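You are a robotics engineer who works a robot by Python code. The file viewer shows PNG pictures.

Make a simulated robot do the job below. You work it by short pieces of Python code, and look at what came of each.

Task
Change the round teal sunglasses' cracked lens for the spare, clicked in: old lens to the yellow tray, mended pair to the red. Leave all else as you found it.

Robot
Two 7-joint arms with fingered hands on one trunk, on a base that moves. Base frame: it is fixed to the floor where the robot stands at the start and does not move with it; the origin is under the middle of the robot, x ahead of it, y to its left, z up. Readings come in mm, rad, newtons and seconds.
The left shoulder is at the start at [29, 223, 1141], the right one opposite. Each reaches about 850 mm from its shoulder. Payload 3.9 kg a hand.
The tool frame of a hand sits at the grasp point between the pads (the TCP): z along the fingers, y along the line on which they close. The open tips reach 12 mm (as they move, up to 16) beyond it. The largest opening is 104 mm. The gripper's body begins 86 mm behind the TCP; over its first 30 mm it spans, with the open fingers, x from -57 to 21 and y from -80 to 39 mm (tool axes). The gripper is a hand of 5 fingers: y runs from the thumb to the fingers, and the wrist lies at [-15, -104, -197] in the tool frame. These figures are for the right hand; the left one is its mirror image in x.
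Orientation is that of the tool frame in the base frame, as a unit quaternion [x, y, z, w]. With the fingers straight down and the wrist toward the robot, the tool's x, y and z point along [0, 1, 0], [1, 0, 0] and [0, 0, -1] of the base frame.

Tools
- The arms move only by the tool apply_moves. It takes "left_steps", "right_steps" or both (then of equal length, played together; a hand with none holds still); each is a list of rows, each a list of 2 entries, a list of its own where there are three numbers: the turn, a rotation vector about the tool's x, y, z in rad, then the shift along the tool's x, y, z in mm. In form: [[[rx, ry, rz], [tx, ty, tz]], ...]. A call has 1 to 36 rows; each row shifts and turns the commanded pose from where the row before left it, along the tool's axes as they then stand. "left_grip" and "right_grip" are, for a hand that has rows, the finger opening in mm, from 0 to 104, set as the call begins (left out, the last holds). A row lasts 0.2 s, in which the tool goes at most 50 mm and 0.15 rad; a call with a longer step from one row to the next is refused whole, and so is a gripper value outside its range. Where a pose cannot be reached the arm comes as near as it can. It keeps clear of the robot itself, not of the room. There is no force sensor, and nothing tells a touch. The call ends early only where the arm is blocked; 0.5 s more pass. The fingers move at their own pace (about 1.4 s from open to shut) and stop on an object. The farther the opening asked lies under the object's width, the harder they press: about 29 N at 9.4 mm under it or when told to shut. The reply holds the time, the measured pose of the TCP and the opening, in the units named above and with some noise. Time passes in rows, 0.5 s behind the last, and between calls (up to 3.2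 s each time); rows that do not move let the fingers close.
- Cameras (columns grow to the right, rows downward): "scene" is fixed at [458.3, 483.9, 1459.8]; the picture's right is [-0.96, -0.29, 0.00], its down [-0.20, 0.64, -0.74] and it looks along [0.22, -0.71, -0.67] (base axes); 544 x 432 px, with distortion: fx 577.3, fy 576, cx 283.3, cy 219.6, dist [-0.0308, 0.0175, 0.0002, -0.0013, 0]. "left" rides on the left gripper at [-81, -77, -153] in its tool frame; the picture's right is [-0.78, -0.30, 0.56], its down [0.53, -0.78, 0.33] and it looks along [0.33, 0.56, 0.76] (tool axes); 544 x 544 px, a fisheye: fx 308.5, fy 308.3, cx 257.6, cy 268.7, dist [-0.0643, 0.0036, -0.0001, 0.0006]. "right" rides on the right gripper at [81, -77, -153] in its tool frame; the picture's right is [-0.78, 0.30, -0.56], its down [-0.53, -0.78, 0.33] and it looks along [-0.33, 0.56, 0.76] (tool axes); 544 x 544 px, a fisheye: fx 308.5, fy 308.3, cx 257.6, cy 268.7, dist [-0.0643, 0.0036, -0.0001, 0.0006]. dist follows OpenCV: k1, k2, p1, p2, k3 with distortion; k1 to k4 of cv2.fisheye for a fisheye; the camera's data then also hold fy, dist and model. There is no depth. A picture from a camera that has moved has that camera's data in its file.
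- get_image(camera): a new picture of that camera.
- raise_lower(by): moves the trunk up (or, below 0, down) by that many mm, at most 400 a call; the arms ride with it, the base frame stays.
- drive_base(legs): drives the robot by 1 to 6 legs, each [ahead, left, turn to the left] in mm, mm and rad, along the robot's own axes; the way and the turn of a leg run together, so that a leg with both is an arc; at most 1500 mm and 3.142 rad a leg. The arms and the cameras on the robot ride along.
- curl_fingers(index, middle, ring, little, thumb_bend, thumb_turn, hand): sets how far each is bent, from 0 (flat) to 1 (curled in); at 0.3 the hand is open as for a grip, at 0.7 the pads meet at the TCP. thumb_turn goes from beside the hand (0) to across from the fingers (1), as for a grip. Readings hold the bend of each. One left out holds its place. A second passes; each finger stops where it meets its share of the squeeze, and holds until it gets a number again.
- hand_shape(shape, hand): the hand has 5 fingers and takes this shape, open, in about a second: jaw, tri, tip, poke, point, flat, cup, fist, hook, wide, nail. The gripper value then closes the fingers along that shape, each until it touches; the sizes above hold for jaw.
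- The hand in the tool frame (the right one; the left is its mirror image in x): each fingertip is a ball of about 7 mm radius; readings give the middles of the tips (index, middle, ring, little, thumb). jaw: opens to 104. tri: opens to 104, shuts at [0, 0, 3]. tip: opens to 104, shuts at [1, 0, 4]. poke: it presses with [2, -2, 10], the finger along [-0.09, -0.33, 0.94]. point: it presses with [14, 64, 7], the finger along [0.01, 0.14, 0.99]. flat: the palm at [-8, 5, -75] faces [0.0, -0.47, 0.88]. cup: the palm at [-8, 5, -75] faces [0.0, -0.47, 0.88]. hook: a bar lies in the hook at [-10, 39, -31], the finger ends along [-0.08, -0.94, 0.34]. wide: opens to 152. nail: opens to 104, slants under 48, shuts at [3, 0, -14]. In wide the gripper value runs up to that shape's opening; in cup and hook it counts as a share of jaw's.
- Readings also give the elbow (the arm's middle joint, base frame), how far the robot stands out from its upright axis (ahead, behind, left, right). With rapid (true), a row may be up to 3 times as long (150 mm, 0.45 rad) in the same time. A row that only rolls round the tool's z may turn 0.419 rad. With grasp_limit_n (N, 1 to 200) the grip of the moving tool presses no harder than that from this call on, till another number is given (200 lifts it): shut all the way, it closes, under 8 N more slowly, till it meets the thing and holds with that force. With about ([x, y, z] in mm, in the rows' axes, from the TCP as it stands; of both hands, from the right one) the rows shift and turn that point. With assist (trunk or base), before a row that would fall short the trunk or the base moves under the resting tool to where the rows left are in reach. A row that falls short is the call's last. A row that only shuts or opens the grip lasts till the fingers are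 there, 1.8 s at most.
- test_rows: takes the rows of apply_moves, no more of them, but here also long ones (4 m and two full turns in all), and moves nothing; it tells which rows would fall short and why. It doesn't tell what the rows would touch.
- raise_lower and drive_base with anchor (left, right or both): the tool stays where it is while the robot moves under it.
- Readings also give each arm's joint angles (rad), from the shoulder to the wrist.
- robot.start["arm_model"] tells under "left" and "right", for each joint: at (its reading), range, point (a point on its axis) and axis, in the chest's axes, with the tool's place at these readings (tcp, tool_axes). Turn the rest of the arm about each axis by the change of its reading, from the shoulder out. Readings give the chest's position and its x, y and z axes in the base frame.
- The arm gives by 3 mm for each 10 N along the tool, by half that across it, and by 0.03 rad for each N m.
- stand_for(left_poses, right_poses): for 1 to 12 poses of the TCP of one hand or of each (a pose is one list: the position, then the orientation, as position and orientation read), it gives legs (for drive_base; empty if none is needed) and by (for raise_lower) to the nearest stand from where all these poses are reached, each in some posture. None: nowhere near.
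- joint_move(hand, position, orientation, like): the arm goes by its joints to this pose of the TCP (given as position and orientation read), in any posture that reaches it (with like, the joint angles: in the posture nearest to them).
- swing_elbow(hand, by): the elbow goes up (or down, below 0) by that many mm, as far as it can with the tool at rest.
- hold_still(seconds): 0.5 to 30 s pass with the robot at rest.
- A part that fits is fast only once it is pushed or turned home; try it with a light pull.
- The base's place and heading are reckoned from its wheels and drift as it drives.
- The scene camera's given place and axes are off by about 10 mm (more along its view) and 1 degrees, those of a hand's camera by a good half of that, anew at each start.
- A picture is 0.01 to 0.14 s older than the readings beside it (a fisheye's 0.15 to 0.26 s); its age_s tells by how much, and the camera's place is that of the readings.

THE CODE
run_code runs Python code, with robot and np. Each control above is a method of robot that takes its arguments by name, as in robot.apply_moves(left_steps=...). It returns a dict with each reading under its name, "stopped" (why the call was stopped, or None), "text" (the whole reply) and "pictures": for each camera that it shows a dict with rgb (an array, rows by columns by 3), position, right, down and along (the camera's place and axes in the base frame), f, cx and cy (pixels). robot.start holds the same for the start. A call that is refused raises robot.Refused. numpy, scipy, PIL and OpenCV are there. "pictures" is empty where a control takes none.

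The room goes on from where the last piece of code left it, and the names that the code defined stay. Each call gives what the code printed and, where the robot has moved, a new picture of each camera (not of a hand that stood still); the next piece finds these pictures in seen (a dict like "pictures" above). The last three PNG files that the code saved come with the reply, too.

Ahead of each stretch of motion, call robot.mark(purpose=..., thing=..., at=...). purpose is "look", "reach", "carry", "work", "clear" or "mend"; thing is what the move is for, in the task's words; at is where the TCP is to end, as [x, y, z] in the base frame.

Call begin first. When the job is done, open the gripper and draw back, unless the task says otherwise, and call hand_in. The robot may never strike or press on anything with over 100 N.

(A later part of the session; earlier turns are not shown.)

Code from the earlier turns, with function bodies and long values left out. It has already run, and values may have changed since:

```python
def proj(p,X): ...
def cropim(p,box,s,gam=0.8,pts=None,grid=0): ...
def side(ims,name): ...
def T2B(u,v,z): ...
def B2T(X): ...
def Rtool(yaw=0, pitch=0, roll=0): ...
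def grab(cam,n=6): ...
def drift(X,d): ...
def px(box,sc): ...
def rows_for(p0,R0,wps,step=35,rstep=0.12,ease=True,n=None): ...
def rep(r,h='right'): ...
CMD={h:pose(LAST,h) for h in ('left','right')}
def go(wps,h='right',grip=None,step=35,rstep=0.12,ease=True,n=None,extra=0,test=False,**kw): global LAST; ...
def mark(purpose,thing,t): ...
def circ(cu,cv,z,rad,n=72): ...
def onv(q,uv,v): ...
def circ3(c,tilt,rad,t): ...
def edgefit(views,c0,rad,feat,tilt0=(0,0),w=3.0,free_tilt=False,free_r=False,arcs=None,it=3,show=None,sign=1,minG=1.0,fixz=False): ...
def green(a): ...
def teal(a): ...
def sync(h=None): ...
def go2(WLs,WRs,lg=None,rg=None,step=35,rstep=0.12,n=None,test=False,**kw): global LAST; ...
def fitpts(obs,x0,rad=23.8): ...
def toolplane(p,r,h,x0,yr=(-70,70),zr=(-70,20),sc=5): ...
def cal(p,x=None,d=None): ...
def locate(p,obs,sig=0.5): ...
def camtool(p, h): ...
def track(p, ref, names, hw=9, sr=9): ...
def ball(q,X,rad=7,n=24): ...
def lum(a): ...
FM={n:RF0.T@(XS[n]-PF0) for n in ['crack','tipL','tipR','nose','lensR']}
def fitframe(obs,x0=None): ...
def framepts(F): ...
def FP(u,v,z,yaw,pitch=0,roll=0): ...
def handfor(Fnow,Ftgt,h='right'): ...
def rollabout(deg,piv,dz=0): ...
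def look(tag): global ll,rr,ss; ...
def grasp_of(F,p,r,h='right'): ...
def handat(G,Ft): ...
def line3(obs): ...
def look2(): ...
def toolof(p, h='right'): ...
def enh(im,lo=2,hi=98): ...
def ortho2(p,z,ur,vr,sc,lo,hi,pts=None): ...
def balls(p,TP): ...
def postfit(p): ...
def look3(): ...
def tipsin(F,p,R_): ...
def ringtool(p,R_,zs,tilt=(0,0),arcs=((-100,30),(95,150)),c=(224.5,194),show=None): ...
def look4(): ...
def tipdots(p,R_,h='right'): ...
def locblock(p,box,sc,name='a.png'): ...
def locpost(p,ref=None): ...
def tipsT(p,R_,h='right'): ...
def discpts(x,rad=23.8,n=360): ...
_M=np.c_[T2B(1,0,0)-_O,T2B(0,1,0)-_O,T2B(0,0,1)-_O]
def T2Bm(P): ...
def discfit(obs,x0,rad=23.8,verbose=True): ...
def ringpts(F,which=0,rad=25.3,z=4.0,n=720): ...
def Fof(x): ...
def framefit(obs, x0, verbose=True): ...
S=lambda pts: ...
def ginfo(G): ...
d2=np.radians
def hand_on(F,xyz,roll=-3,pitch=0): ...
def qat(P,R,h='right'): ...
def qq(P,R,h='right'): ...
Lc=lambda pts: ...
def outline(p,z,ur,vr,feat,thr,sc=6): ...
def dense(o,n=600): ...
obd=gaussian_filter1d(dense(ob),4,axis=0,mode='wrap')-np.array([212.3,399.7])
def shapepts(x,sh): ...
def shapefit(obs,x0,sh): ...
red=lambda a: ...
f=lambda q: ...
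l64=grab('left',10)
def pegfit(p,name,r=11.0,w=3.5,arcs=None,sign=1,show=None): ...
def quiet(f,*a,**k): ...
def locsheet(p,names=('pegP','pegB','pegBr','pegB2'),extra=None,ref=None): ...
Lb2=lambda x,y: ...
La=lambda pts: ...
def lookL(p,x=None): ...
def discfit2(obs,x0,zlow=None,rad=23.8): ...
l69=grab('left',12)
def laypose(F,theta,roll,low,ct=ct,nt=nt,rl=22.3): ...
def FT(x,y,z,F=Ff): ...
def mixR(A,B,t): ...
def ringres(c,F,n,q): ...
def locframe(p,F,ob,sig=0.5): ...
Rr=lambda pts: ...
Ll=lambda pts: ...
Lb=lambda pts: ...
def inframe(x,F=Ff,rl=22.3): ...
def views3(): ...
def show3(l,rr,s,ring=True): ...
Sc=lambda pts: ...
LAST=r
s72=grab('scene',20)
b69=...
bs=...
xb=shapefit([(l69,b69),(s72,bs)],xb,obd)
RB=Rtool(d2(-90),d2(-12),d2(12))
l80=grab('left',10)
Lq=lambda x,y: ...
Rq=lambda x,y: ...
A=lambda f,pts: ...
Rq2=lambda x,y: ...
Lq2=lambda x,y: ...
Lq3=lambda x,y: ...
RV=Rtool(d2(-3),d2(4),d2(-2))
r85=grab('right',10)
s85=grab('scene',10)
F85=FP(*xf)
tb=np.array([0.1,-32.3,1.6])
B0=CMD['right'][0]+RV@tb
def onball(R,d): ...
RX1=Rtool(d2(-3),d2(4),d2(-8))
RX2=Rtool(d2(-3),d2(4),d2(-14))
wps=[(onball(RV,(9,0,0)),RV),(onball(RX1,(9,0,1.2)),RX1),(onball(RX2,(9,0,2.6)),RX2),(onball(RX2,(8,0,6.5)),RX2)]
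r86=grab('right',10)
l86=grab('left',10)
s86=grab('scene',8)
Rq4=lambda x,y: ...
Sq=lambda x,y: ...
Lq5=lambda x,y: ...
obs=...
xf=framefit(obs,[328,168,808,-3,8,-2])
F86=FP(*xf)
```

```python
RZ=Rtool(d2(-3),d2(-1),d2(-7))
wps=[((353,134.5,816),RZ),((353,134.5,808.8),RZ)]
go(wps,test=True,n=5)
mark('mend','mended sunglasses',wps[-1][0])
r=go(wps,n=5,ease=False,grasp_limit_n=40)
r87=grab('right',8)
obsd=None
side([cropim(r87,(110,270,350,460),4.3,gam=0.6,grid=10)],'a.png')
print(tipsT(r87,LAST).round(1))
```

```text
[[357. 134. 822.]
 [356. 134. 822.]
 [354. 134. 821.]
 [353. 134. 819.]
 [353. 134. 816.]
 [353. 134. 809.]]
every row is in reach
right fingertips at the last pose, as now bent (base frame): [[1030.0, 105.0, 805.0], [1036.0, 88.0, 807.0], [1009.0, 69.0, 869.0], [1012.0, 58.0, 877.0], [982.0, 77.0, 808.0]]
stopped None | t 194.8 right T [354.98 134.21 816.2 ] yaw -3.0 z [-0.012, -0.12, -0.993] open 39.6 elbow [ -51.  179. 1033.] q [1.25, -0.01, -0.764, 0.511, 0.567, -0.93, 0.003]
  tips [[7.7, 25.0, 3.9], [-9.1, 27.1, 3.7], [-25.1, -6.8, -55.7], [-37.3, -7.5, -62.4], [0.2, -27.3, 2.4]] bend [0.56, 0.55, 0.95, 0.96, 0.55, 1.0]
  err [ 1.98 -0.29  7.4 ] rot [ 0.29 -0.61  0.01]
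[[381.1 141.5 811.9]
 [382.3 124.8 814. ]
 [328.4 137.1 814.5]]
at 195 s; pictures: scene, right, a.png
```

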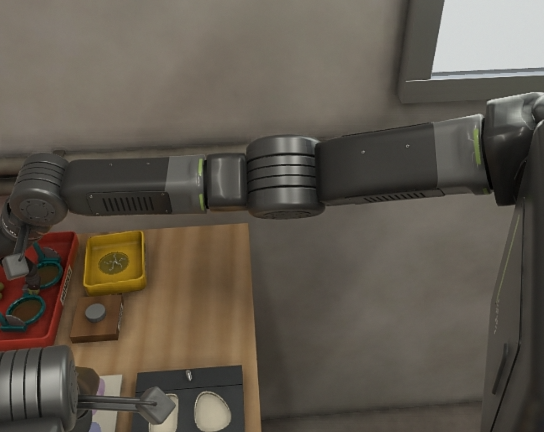

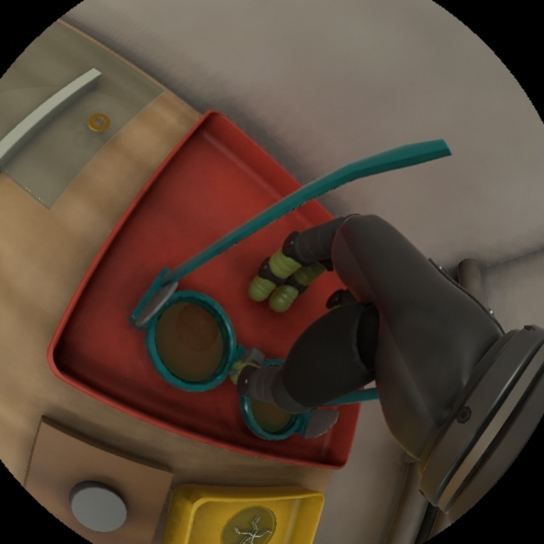

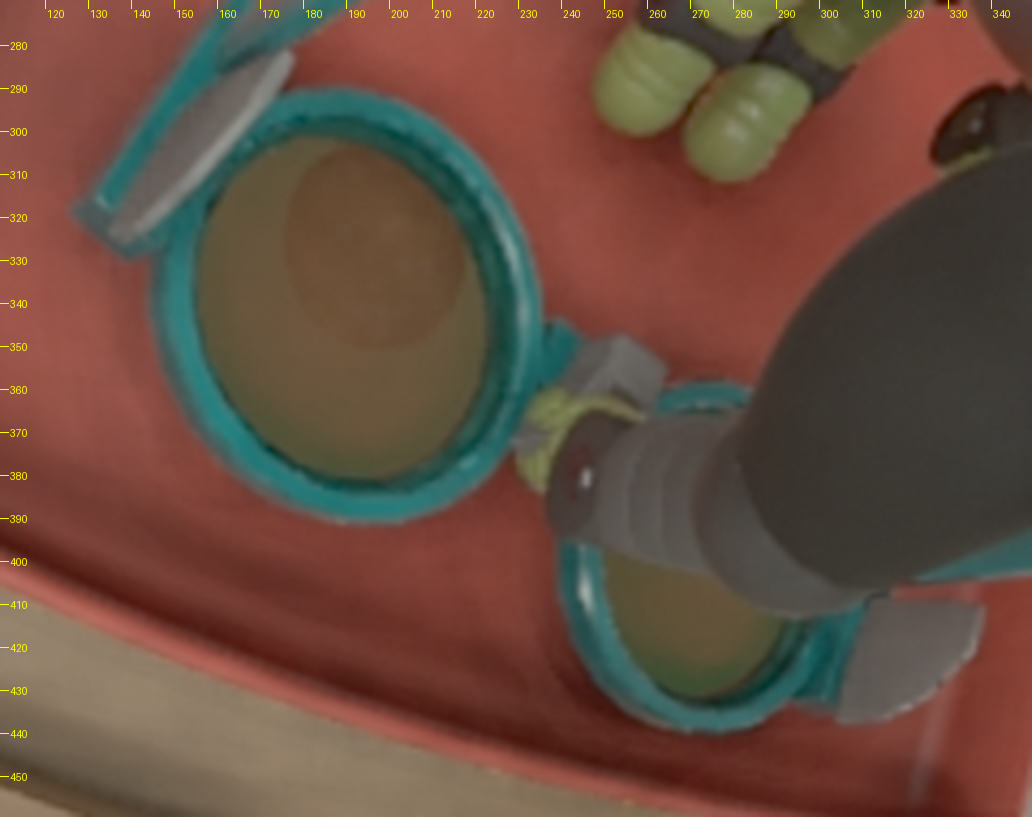

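```python
r=robot.curl_fingers(thumb_bend=0.32,hand='right'); LAST=r; rep(r)
r88=grab('right',8); s88=grab('scene',8); l88=grab('left',8); l88['fix']=l80['fix']
side([cropim(r88,(90,290,330,480),4.3,gam=0.6,grid=10),cropim(s88,(0,225,100,350),6.5,gam=0.6,grid=10)],'a.png')
```

```text
stopped None | t 196.2 right T [352.59 134.48 816.1 ] yaw -3.1 z [-0.013, -0.123, -0.992] open 70.2 elbow [ -51.  177. 1032.] q [1.248, -0.01, -0.764, 0.513, 0.565, -0.932, 0.005]
  tips [[8.3, 21.6, 2.5], [-9.1, 27.1, 3.7], [-25.1, -6.8, -55.7], [-37.3, -7.5, -62.4], [-1.5, -61.6, 0.0]] bend [0.59, 0.55, 0.95, 0.96, 0.38, 1.0]
at 196 s; pictures: scene, right, a.png
```

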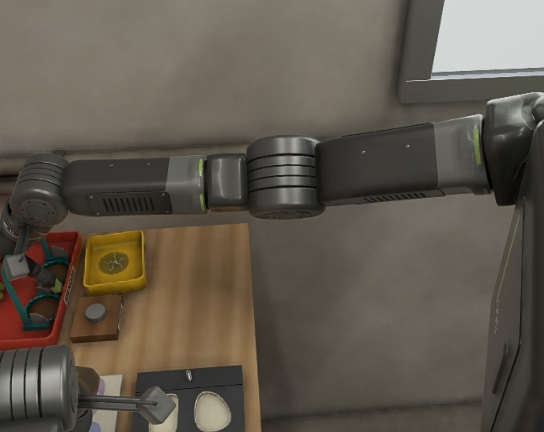

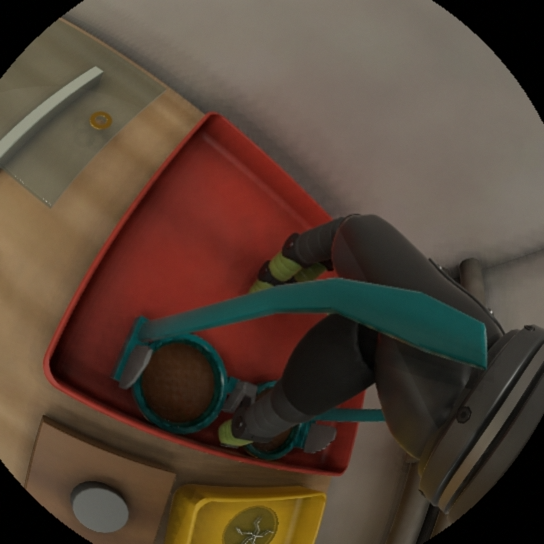

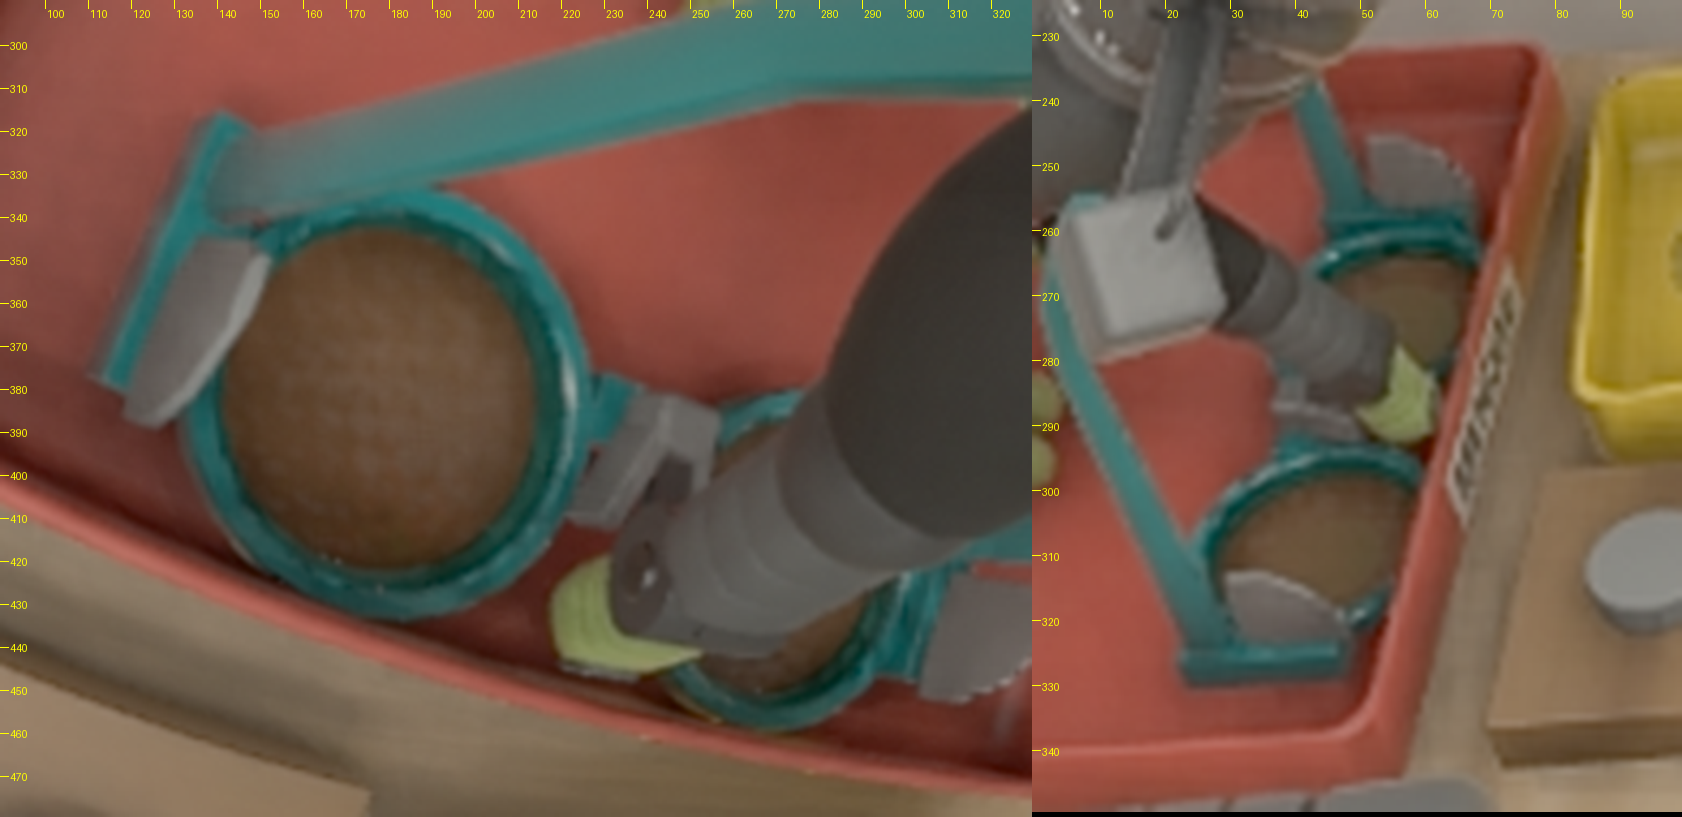

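```python
RE=Rtool(d2(-3),d2(4),d2(-4))
wps=[((354,134.5,838),RZ),((340,134.5,866),RZ),((285,134,890),RE),((215,134,915),RE)]
go(wps,test=True,n=10)
mark('clear','mended sunglasses',wps[-1][0])
r=go(wps,n=10)
r89=grab('right',12); s89=grab('scene',12); l89=grab('left',12)
side([cropim(r89,(60,110,300,330),4.3,gam=0.7,grid=10),cropim(s89,(0,190,160,360),5.5,gam=0.7,grid=10)],'a.png')
```

```text
[[353. 134. 809.]
 [354. 134. 822.]
 [354. 135. 839.]
 [346. 135. 858.]
 [331. 134. 873.]
 [308. 134. 882.]
 [284. 134. 890.]
 [263. 134. 899.]
 [243. 134. 906.]
 [227. 134. 911.]
 [215. 134. 915.]]
every row is in reach
right fingertips at the last pose, as now bent (base frame): [[901.0, 48.0, 915.0], [910.0, 34.0, 915.0], [878.0, 9.0, 974.0], [881.0, -2.0, 981.0], [823.0, 9.0, 912.0]]
stopped None | t 199.3 right T [213.36 135.07 917.5 ] yaw -2.8 z [0.065, -0.077, -0.995] open 74.0 elbow [-162.   67.  971.] q [0.979, 0.44, -0.667, 1.637, 0.618, -1.436, 0.302]
  tips [[7.4, 24.6, 2.2], [-9.1, 27.1, 3.7], [-25.1, -6.8, -55.7], [-37.3, -7.5, -62.4], [-2.0, -63.3, 0.3]] bend [0.57, 0.55, 0.95, 0.96, 0.36, 0.99]
  err [-1.64  1.07  2.5 ] rot [-0.26 -0.03  0.16]
at 199 s; pictures: scene, right, a.png
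```

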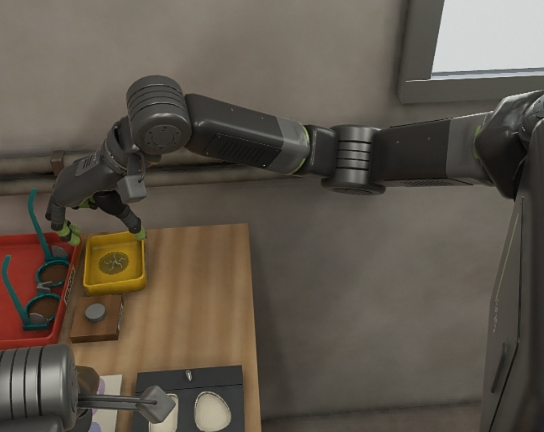

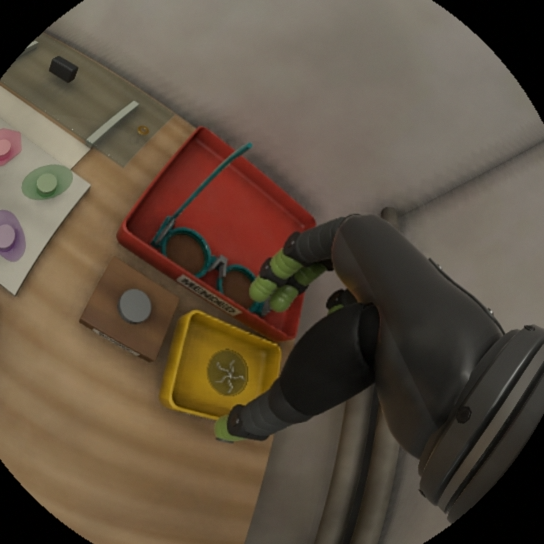

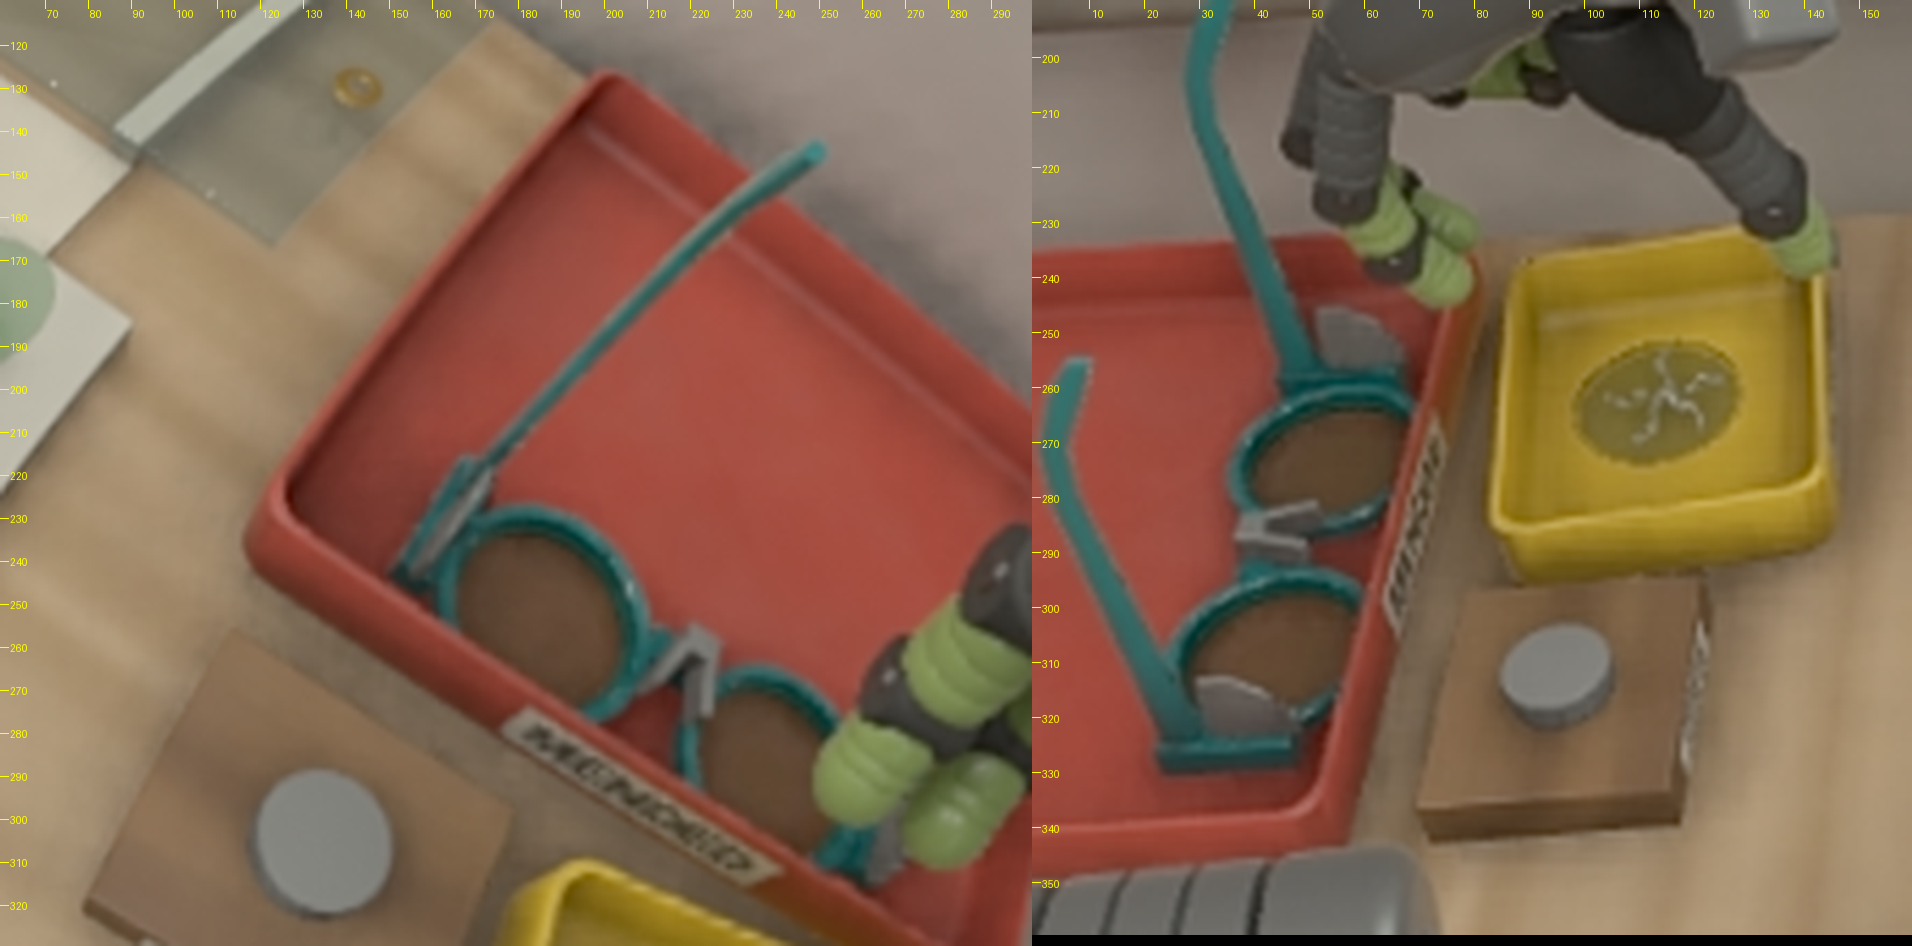

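```python
o=locsheet(l89,names=('pegP','pegB','pegBr','pegB2'),extra={'ped':Lq(581,622),'blockf_low':Lq(632,840),'blockc_low':Lq(797,636)})
side([cropim(l89,(230,245,305,335),10,gam=1,grid=10)],'a.png')
b73=np.array([((x-1000)/5+215-.5,y/5+220-.5) for x,y in [(1256,200),(1305,220),(1350,290),(1374,380),(1368,440),(1340,487),(1300,503),(1245,492),(1200,462),(1160,315),(1185,255),(1220,213)]])
xb2=shapefit([(l89,b73),(l69,b69)],xb,obd)
xb3=shapefit([(l89,b73),(l69,b69),(s72,bs)],xb,obd)
print(tipsT(l89,LAST,'left').round(1), B2T(CMD['left'][0]))
```

```text
fix [ 0.32 -0.   -0.22] [-0.03 -0.23  1.42] rms 0.48
['pegP', 'pegB', 'pegBr', 'pegB2', 'ped', 'blockf_low', 'blockc_low']
c [210.3 383.4 812.9] rv [12.5  0.2  0.1] tot 12.5 low [211.8 357.8 807.2] high [207.4 410.3 818.9] rms 1.39
c [209.8 383.6 813.8] rv [12.6  0.5  0.2] tot 12.6 low [211.9 358.1 808.1] high [206.6 410.5 819.9] rms 1.28
[[209.7 391.5 842.3]
 [208.4 404.4 899.1]
 [209.  434.9 853.8]] [209. 412. 850.]
at 199 s; pictures: a.png
```

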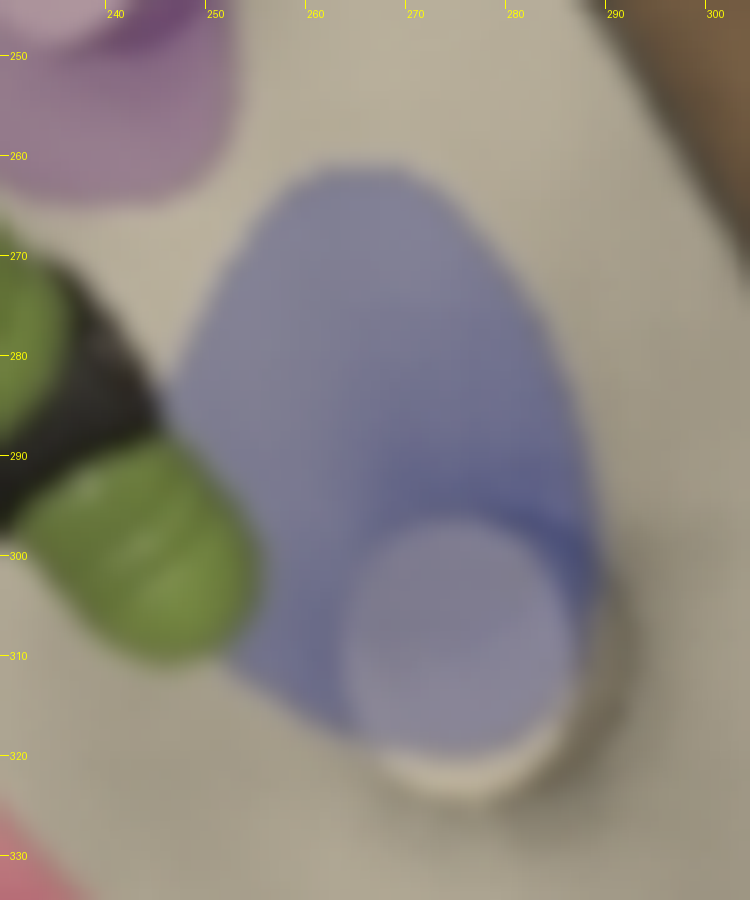

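```python
cL=B2T(CMD['left'][0]); tg=cL+np.array([1.2,1.0,-18.0])
mark('mend','blue display lens',tg)
r=go([(tg+[0,0,6],RB),(tg,RB)],h='left',n=5)
l90=grab('left',8); o=locsheet(l90,names=('pegP','pegBr','pegB2'),ref=l64)
print(tipsT(l90,LAST,'left').round(1))
side([cropim(l90,(200,230,310,350),8,gam=1,grid=10,pts=proj(cal(l90),T2Bm(shapepts(np.array([210.3,383.4,816,0,0,0]),obd)[::25])))],'a.png')
```

```text
stopped None | t 200.7 left T [209.9  414.86 834.4 ] yaw -89.9 z [0.209, 0.202, -0.957] open 30.0 elbow [ 123.  772. 1010.] q [1.091, 0.658, -1.145, 1.815, 1.058, -1.269, -0.218]
  tips [[-0.3, 19.6, 3.3], [9.9, -2.6, -47.2], [25.6, -6.5, -56.1], [35.6, -7.9, -61.5], [-0.2, -22.7, 2.6]] bend [0.6, 0.93, 0.95, 0.96, 0.58, 1.0]
  err [-0.3   1.86  2.4 ] rot [-0.07 -0.15  0.07]
fix [ 0.15 -0.02 -0.25] [-0.15  0.27  0.9 ] rms 0.17
['pegP', 'pegBr', 'pegB2', 'sheet1', 'mat1', 'blockf_low', 'blockc_low']
[[211.2 396.5 826.3]
 [210.6 407.3 881.3]
 [211.3 437.7 835.8]]
at 201 s; pictures: scene, left, a.png
```

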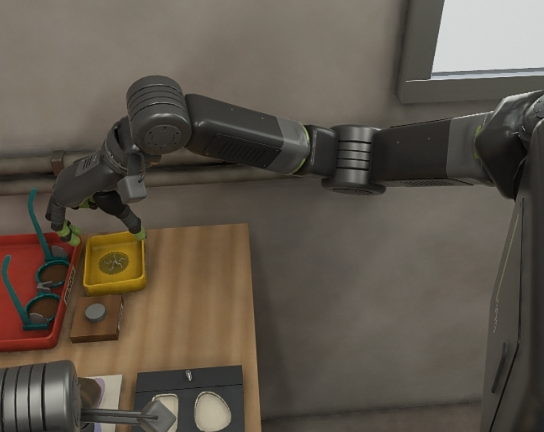

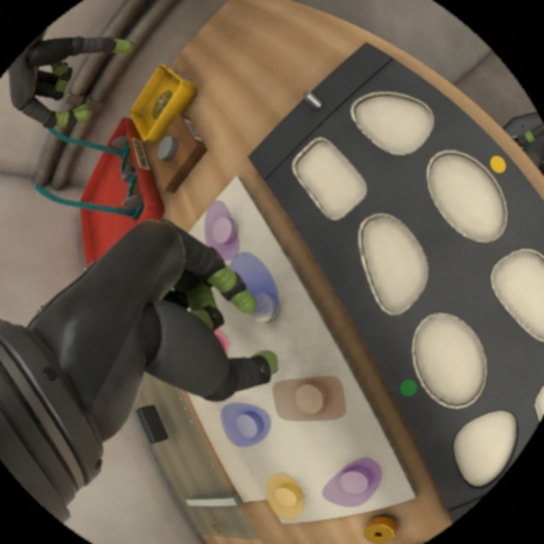

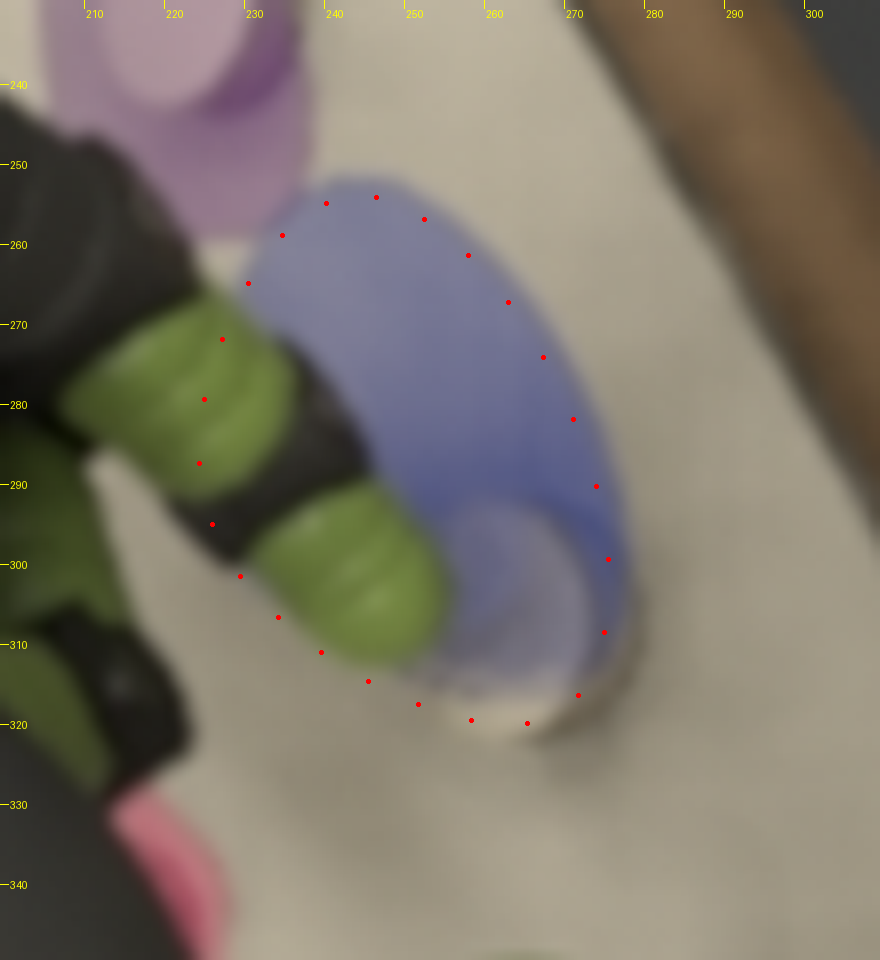

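```python
cL=B2T(CMD['left'][0]); tg=cL+np.array([1.8,16.0,-0.6])
r=go([(tg,RB)],h='left',n=5,ease=False)
r=go([(tg+[0,0,22],RB)],h='left',n=3)
l91=grab('left',8); o=locsheet(l91,names=('pegP','pegBr','pegB2'),ref=l64)
side([cropim(l91,(220,230,330,350),8,gam=1,grid=10,pts=proj(cal(l91),T2Bm(shapepts(np.array([211.3,399.4,816,0,0,0]),obd)[::25])))],'a.png')
```

```text
stopped None | t 202.4 left T [210.82 429.7  834.4 ] yaw -90.0 z [0.21, 0.201, -0.957] open 31.5 elbow [ 120.  788. 1011.] q [1.079, 0.703, -1.134, 1.84, 1.073, -1.26, -0.236]
  tips [[-0.9, 22.9, 3.6], [9.9, -2.6, -47.2], [25.6, -6.5, -56.1], [35.6, -7.9, -61.5], [-0.2, -22.7, 2.6]] bend [0.58, 0.93, 0.95, 0.96, 0.58, 1.0]
  err [-1.18  0.7   3.  ] rot [-0.06 -0.13 -0.04]
stopped None | t 204.0 left T [211.14 429.67 856.4 ] yaw -90.1 z [0.213, 0.205, -0.955] open 30.4 elbow [ 124.  783. 1023.] q [1.114, 0.705, -1.115, 1.861, 1.105, -1.306, -0.223]
  tips [[0.1, 21.9, 4.4], [9.9, -2.6, -47.2], [25.6, -6.5, -56.1], [35.6, -7.9, -61.5], [-0.2, -22.7, 2.6]] bend [0.58, 0.93, 0.95, 0.96, 0.58, 1.0]
  err [-0.86  0.67  3.  ] rot [ 0.2  -0.19 -0.15]
fix [ 0.13 -0.13 -0.28] [0.44 1.49 0.56] rms 0.24
['pegP', 'pegBr', 'pegB2', 'sheet1', 'mat1', 'blockf_low', 'blockc_low']
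at 204 s; pictures: scene, left, a.png
```

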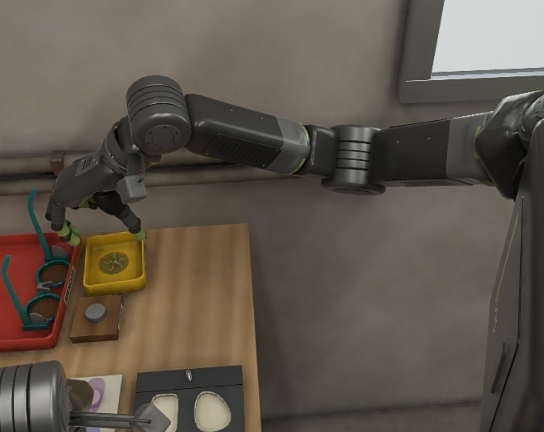

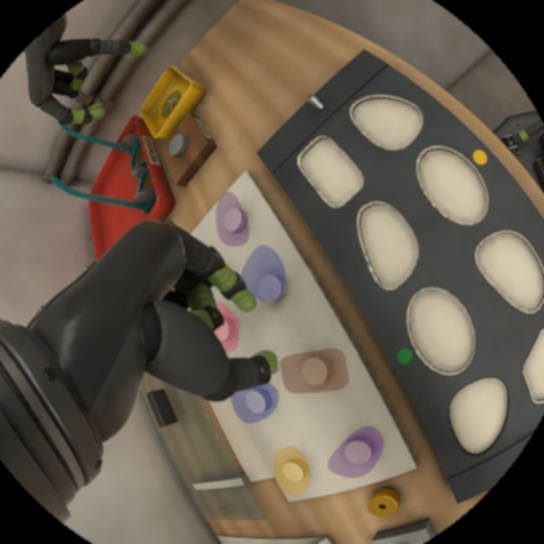

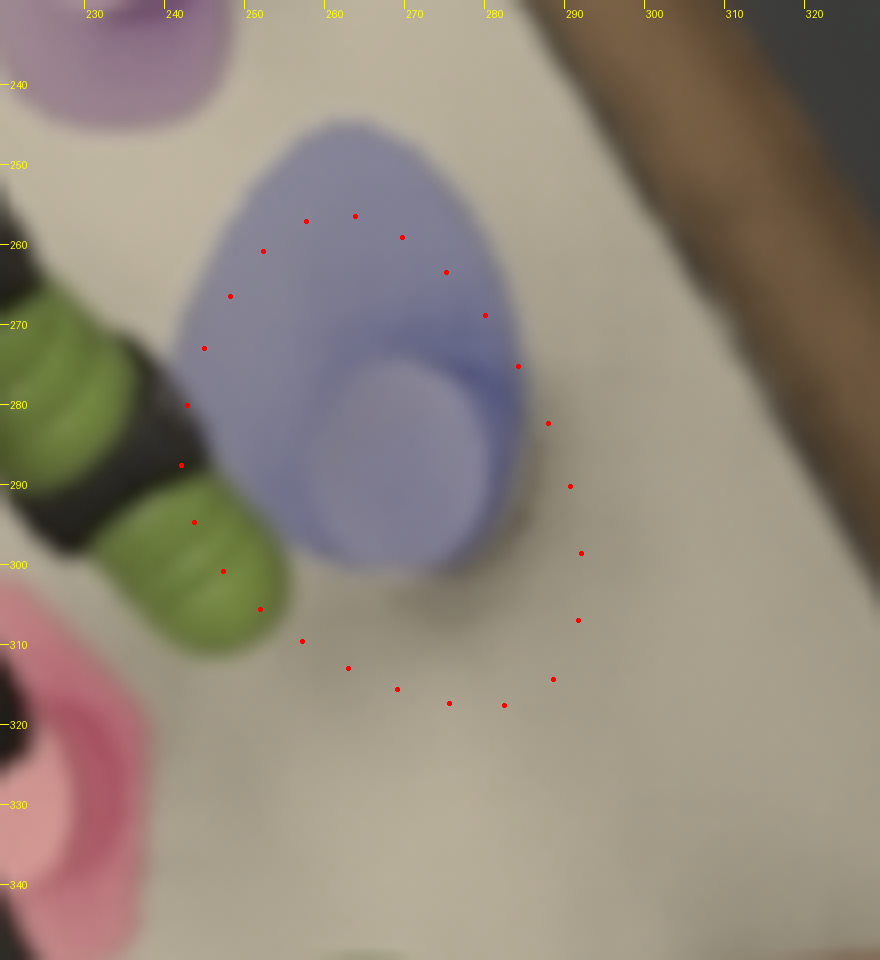

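```python
import inspect
print(CMD)
from PIL import Image
a=robot.get_image(camera='left'); b=robot.get_image(camera='scene')
print(a.keys())
Image.fromarray(a['pictures']['left']['rgb']).resize((1088,1088),Image.LANCZOS).save('L.png')
Image.fromarray(b['pictures']['scene']['rgb']).resize((1632,1296),Image.LANCZOS).save('S.png')
print(b['text'][:1500])
```

```text
{'left': (array([763.36, 303.12, 853.4 ]), array([[ 0.92,  0.39,  0.11],
       [ 0.35, -0.9 ,  0.27],
       [ 0.2 , -0.21, -0.96]])), 'right': (array([882.33,  33.16, 915.  ]), array([[-0.34,  0.94,  0.09],
       [ 0.94,  0.34, -0.04],
       [-0.07,  0.07, -1.  ]]))}
dict_keys(['stopped', 'text', 'taken', 'pictures'])
taken
at 204 s; pictures: L.png, S.png
```

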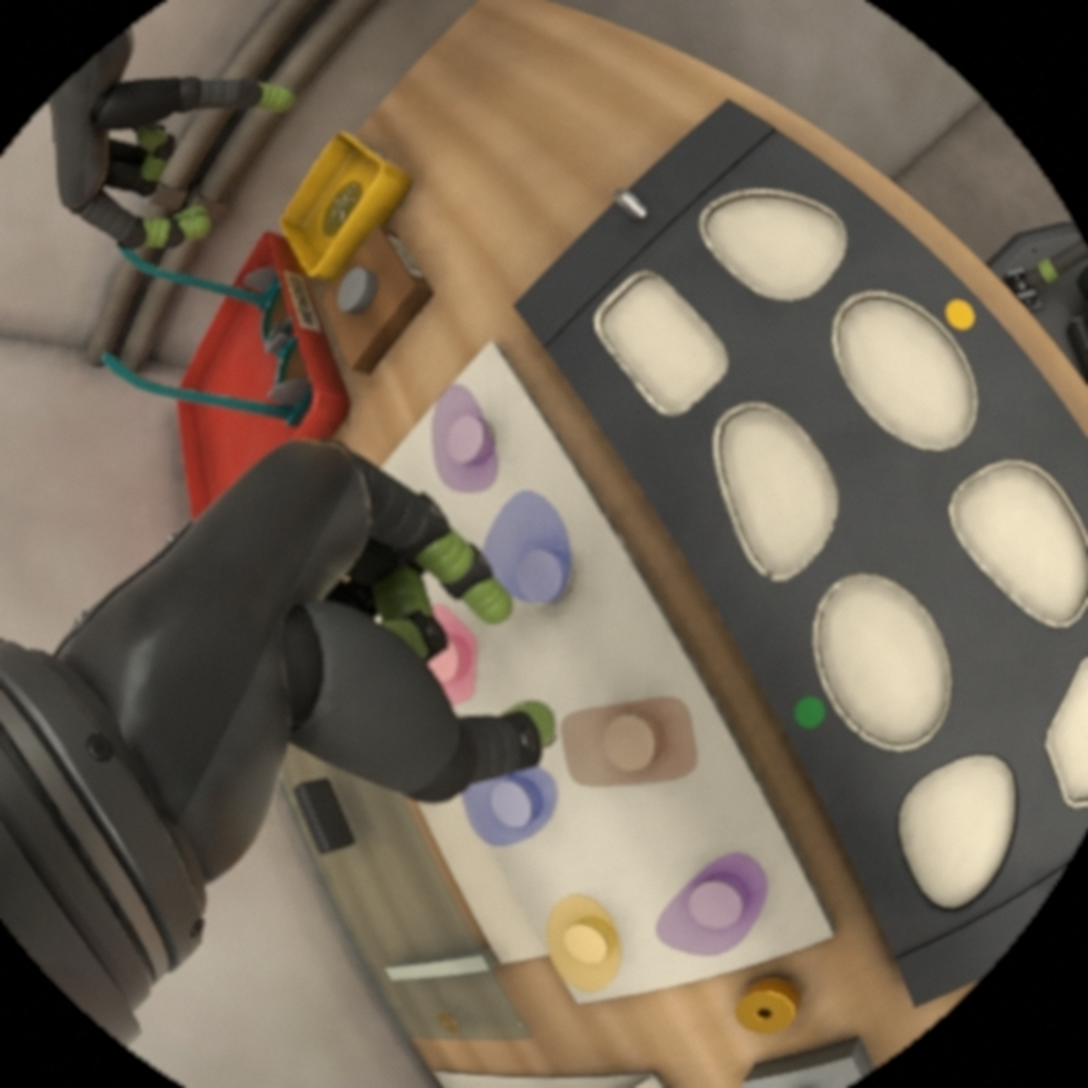

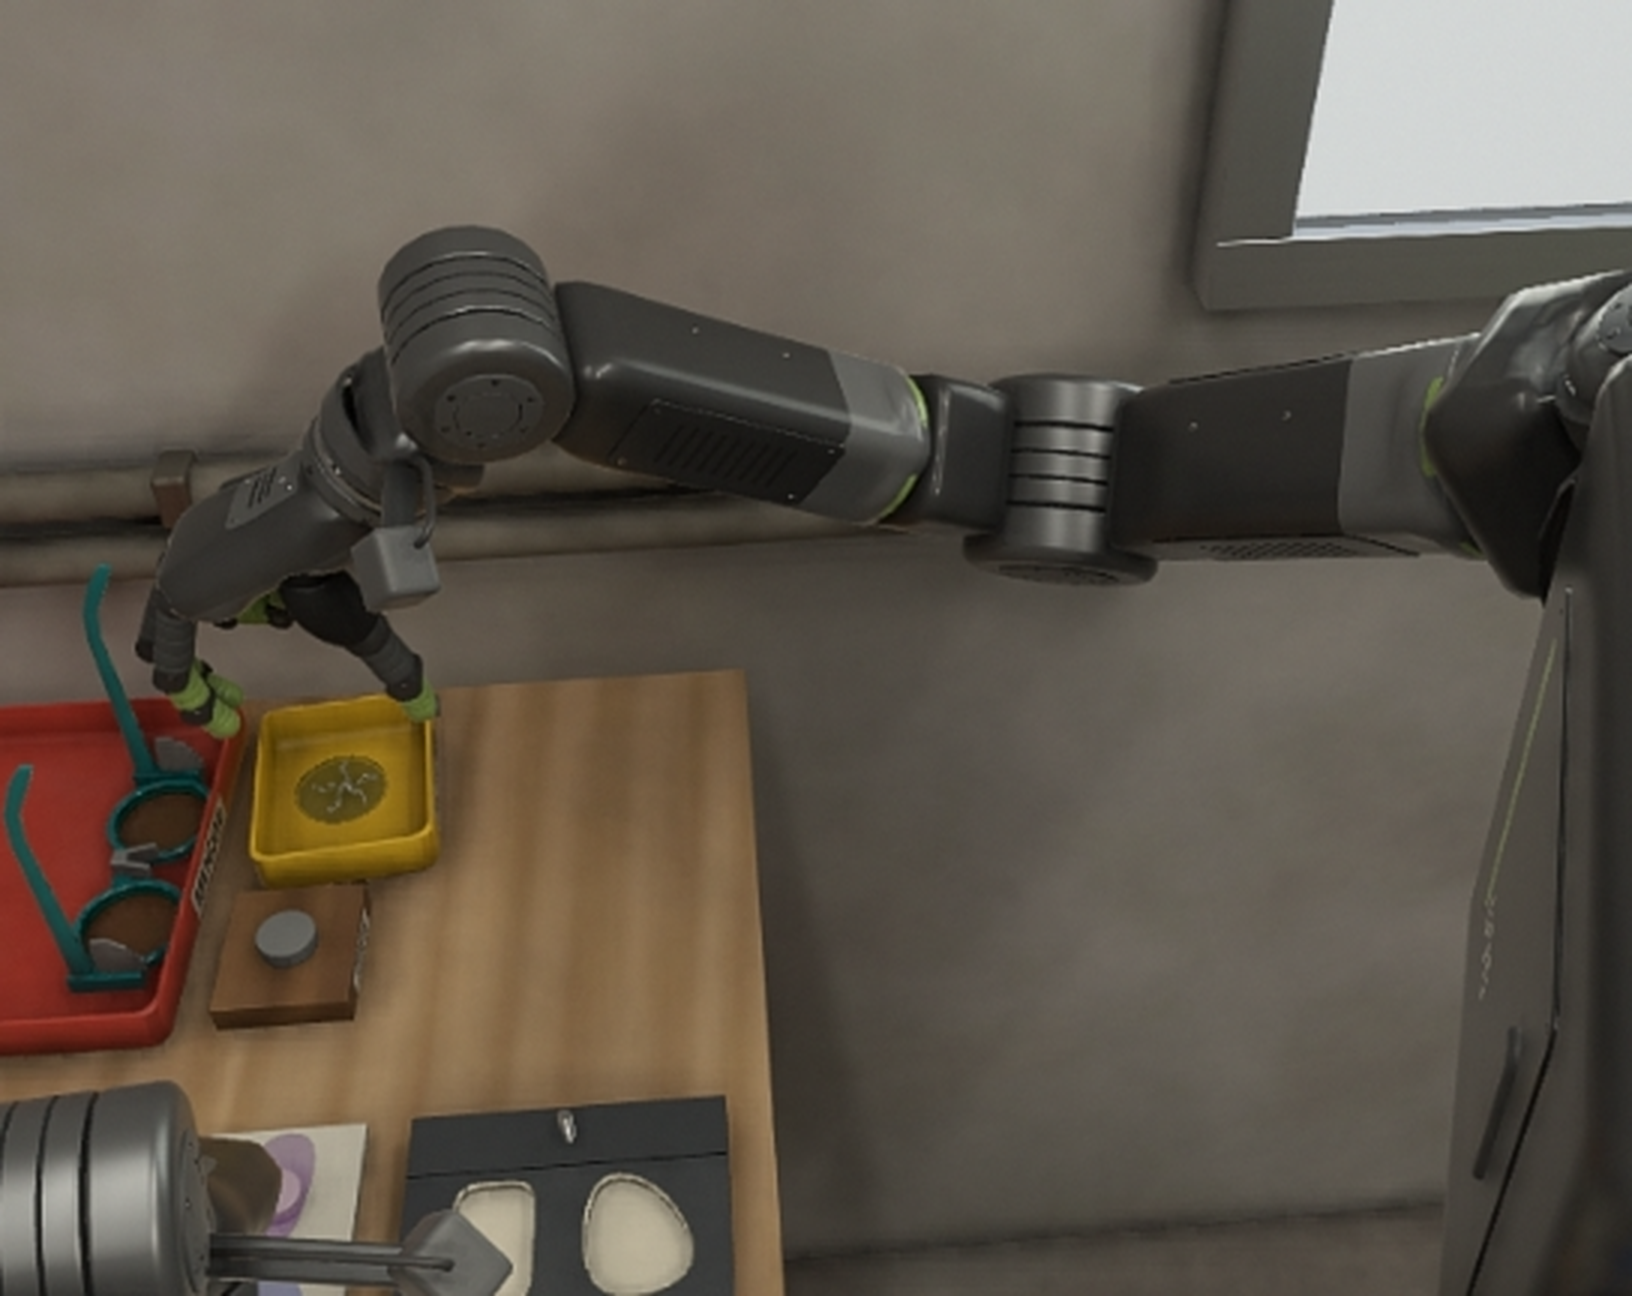

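```python
l92=grab('left',8); s92=grab('scene',8); r92=grab('right',8)
print(type(l92), l92.keys() if hasattr(l92,'keys') else None)
print('xb2',xb2)
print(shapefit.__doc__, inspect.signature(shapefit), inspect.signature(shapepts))
def up(p,box,s,name):
    im=Image.fromarray(np.clip(p['rgb'],0,255).astype(np.uint8)).crop(box)
    im=im.resize((im.width*s,im.height*s),Image.BICUBIC); im.save(name)
up(l92,(200,180,330,330),7,'A.png')
up(s92,(0,170,170,360),6,'B.png')
up(r92,(0,0,544,544),2,'C.png')
```

```text
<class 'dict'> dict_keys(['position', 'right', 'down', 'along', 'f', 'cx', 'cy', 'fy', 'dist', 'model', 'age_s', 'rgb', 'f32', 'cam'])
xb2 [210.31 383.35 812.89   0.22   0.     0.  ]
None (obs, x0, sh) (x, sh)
at 204 s; pictures: A.png, B.png, C.png
```

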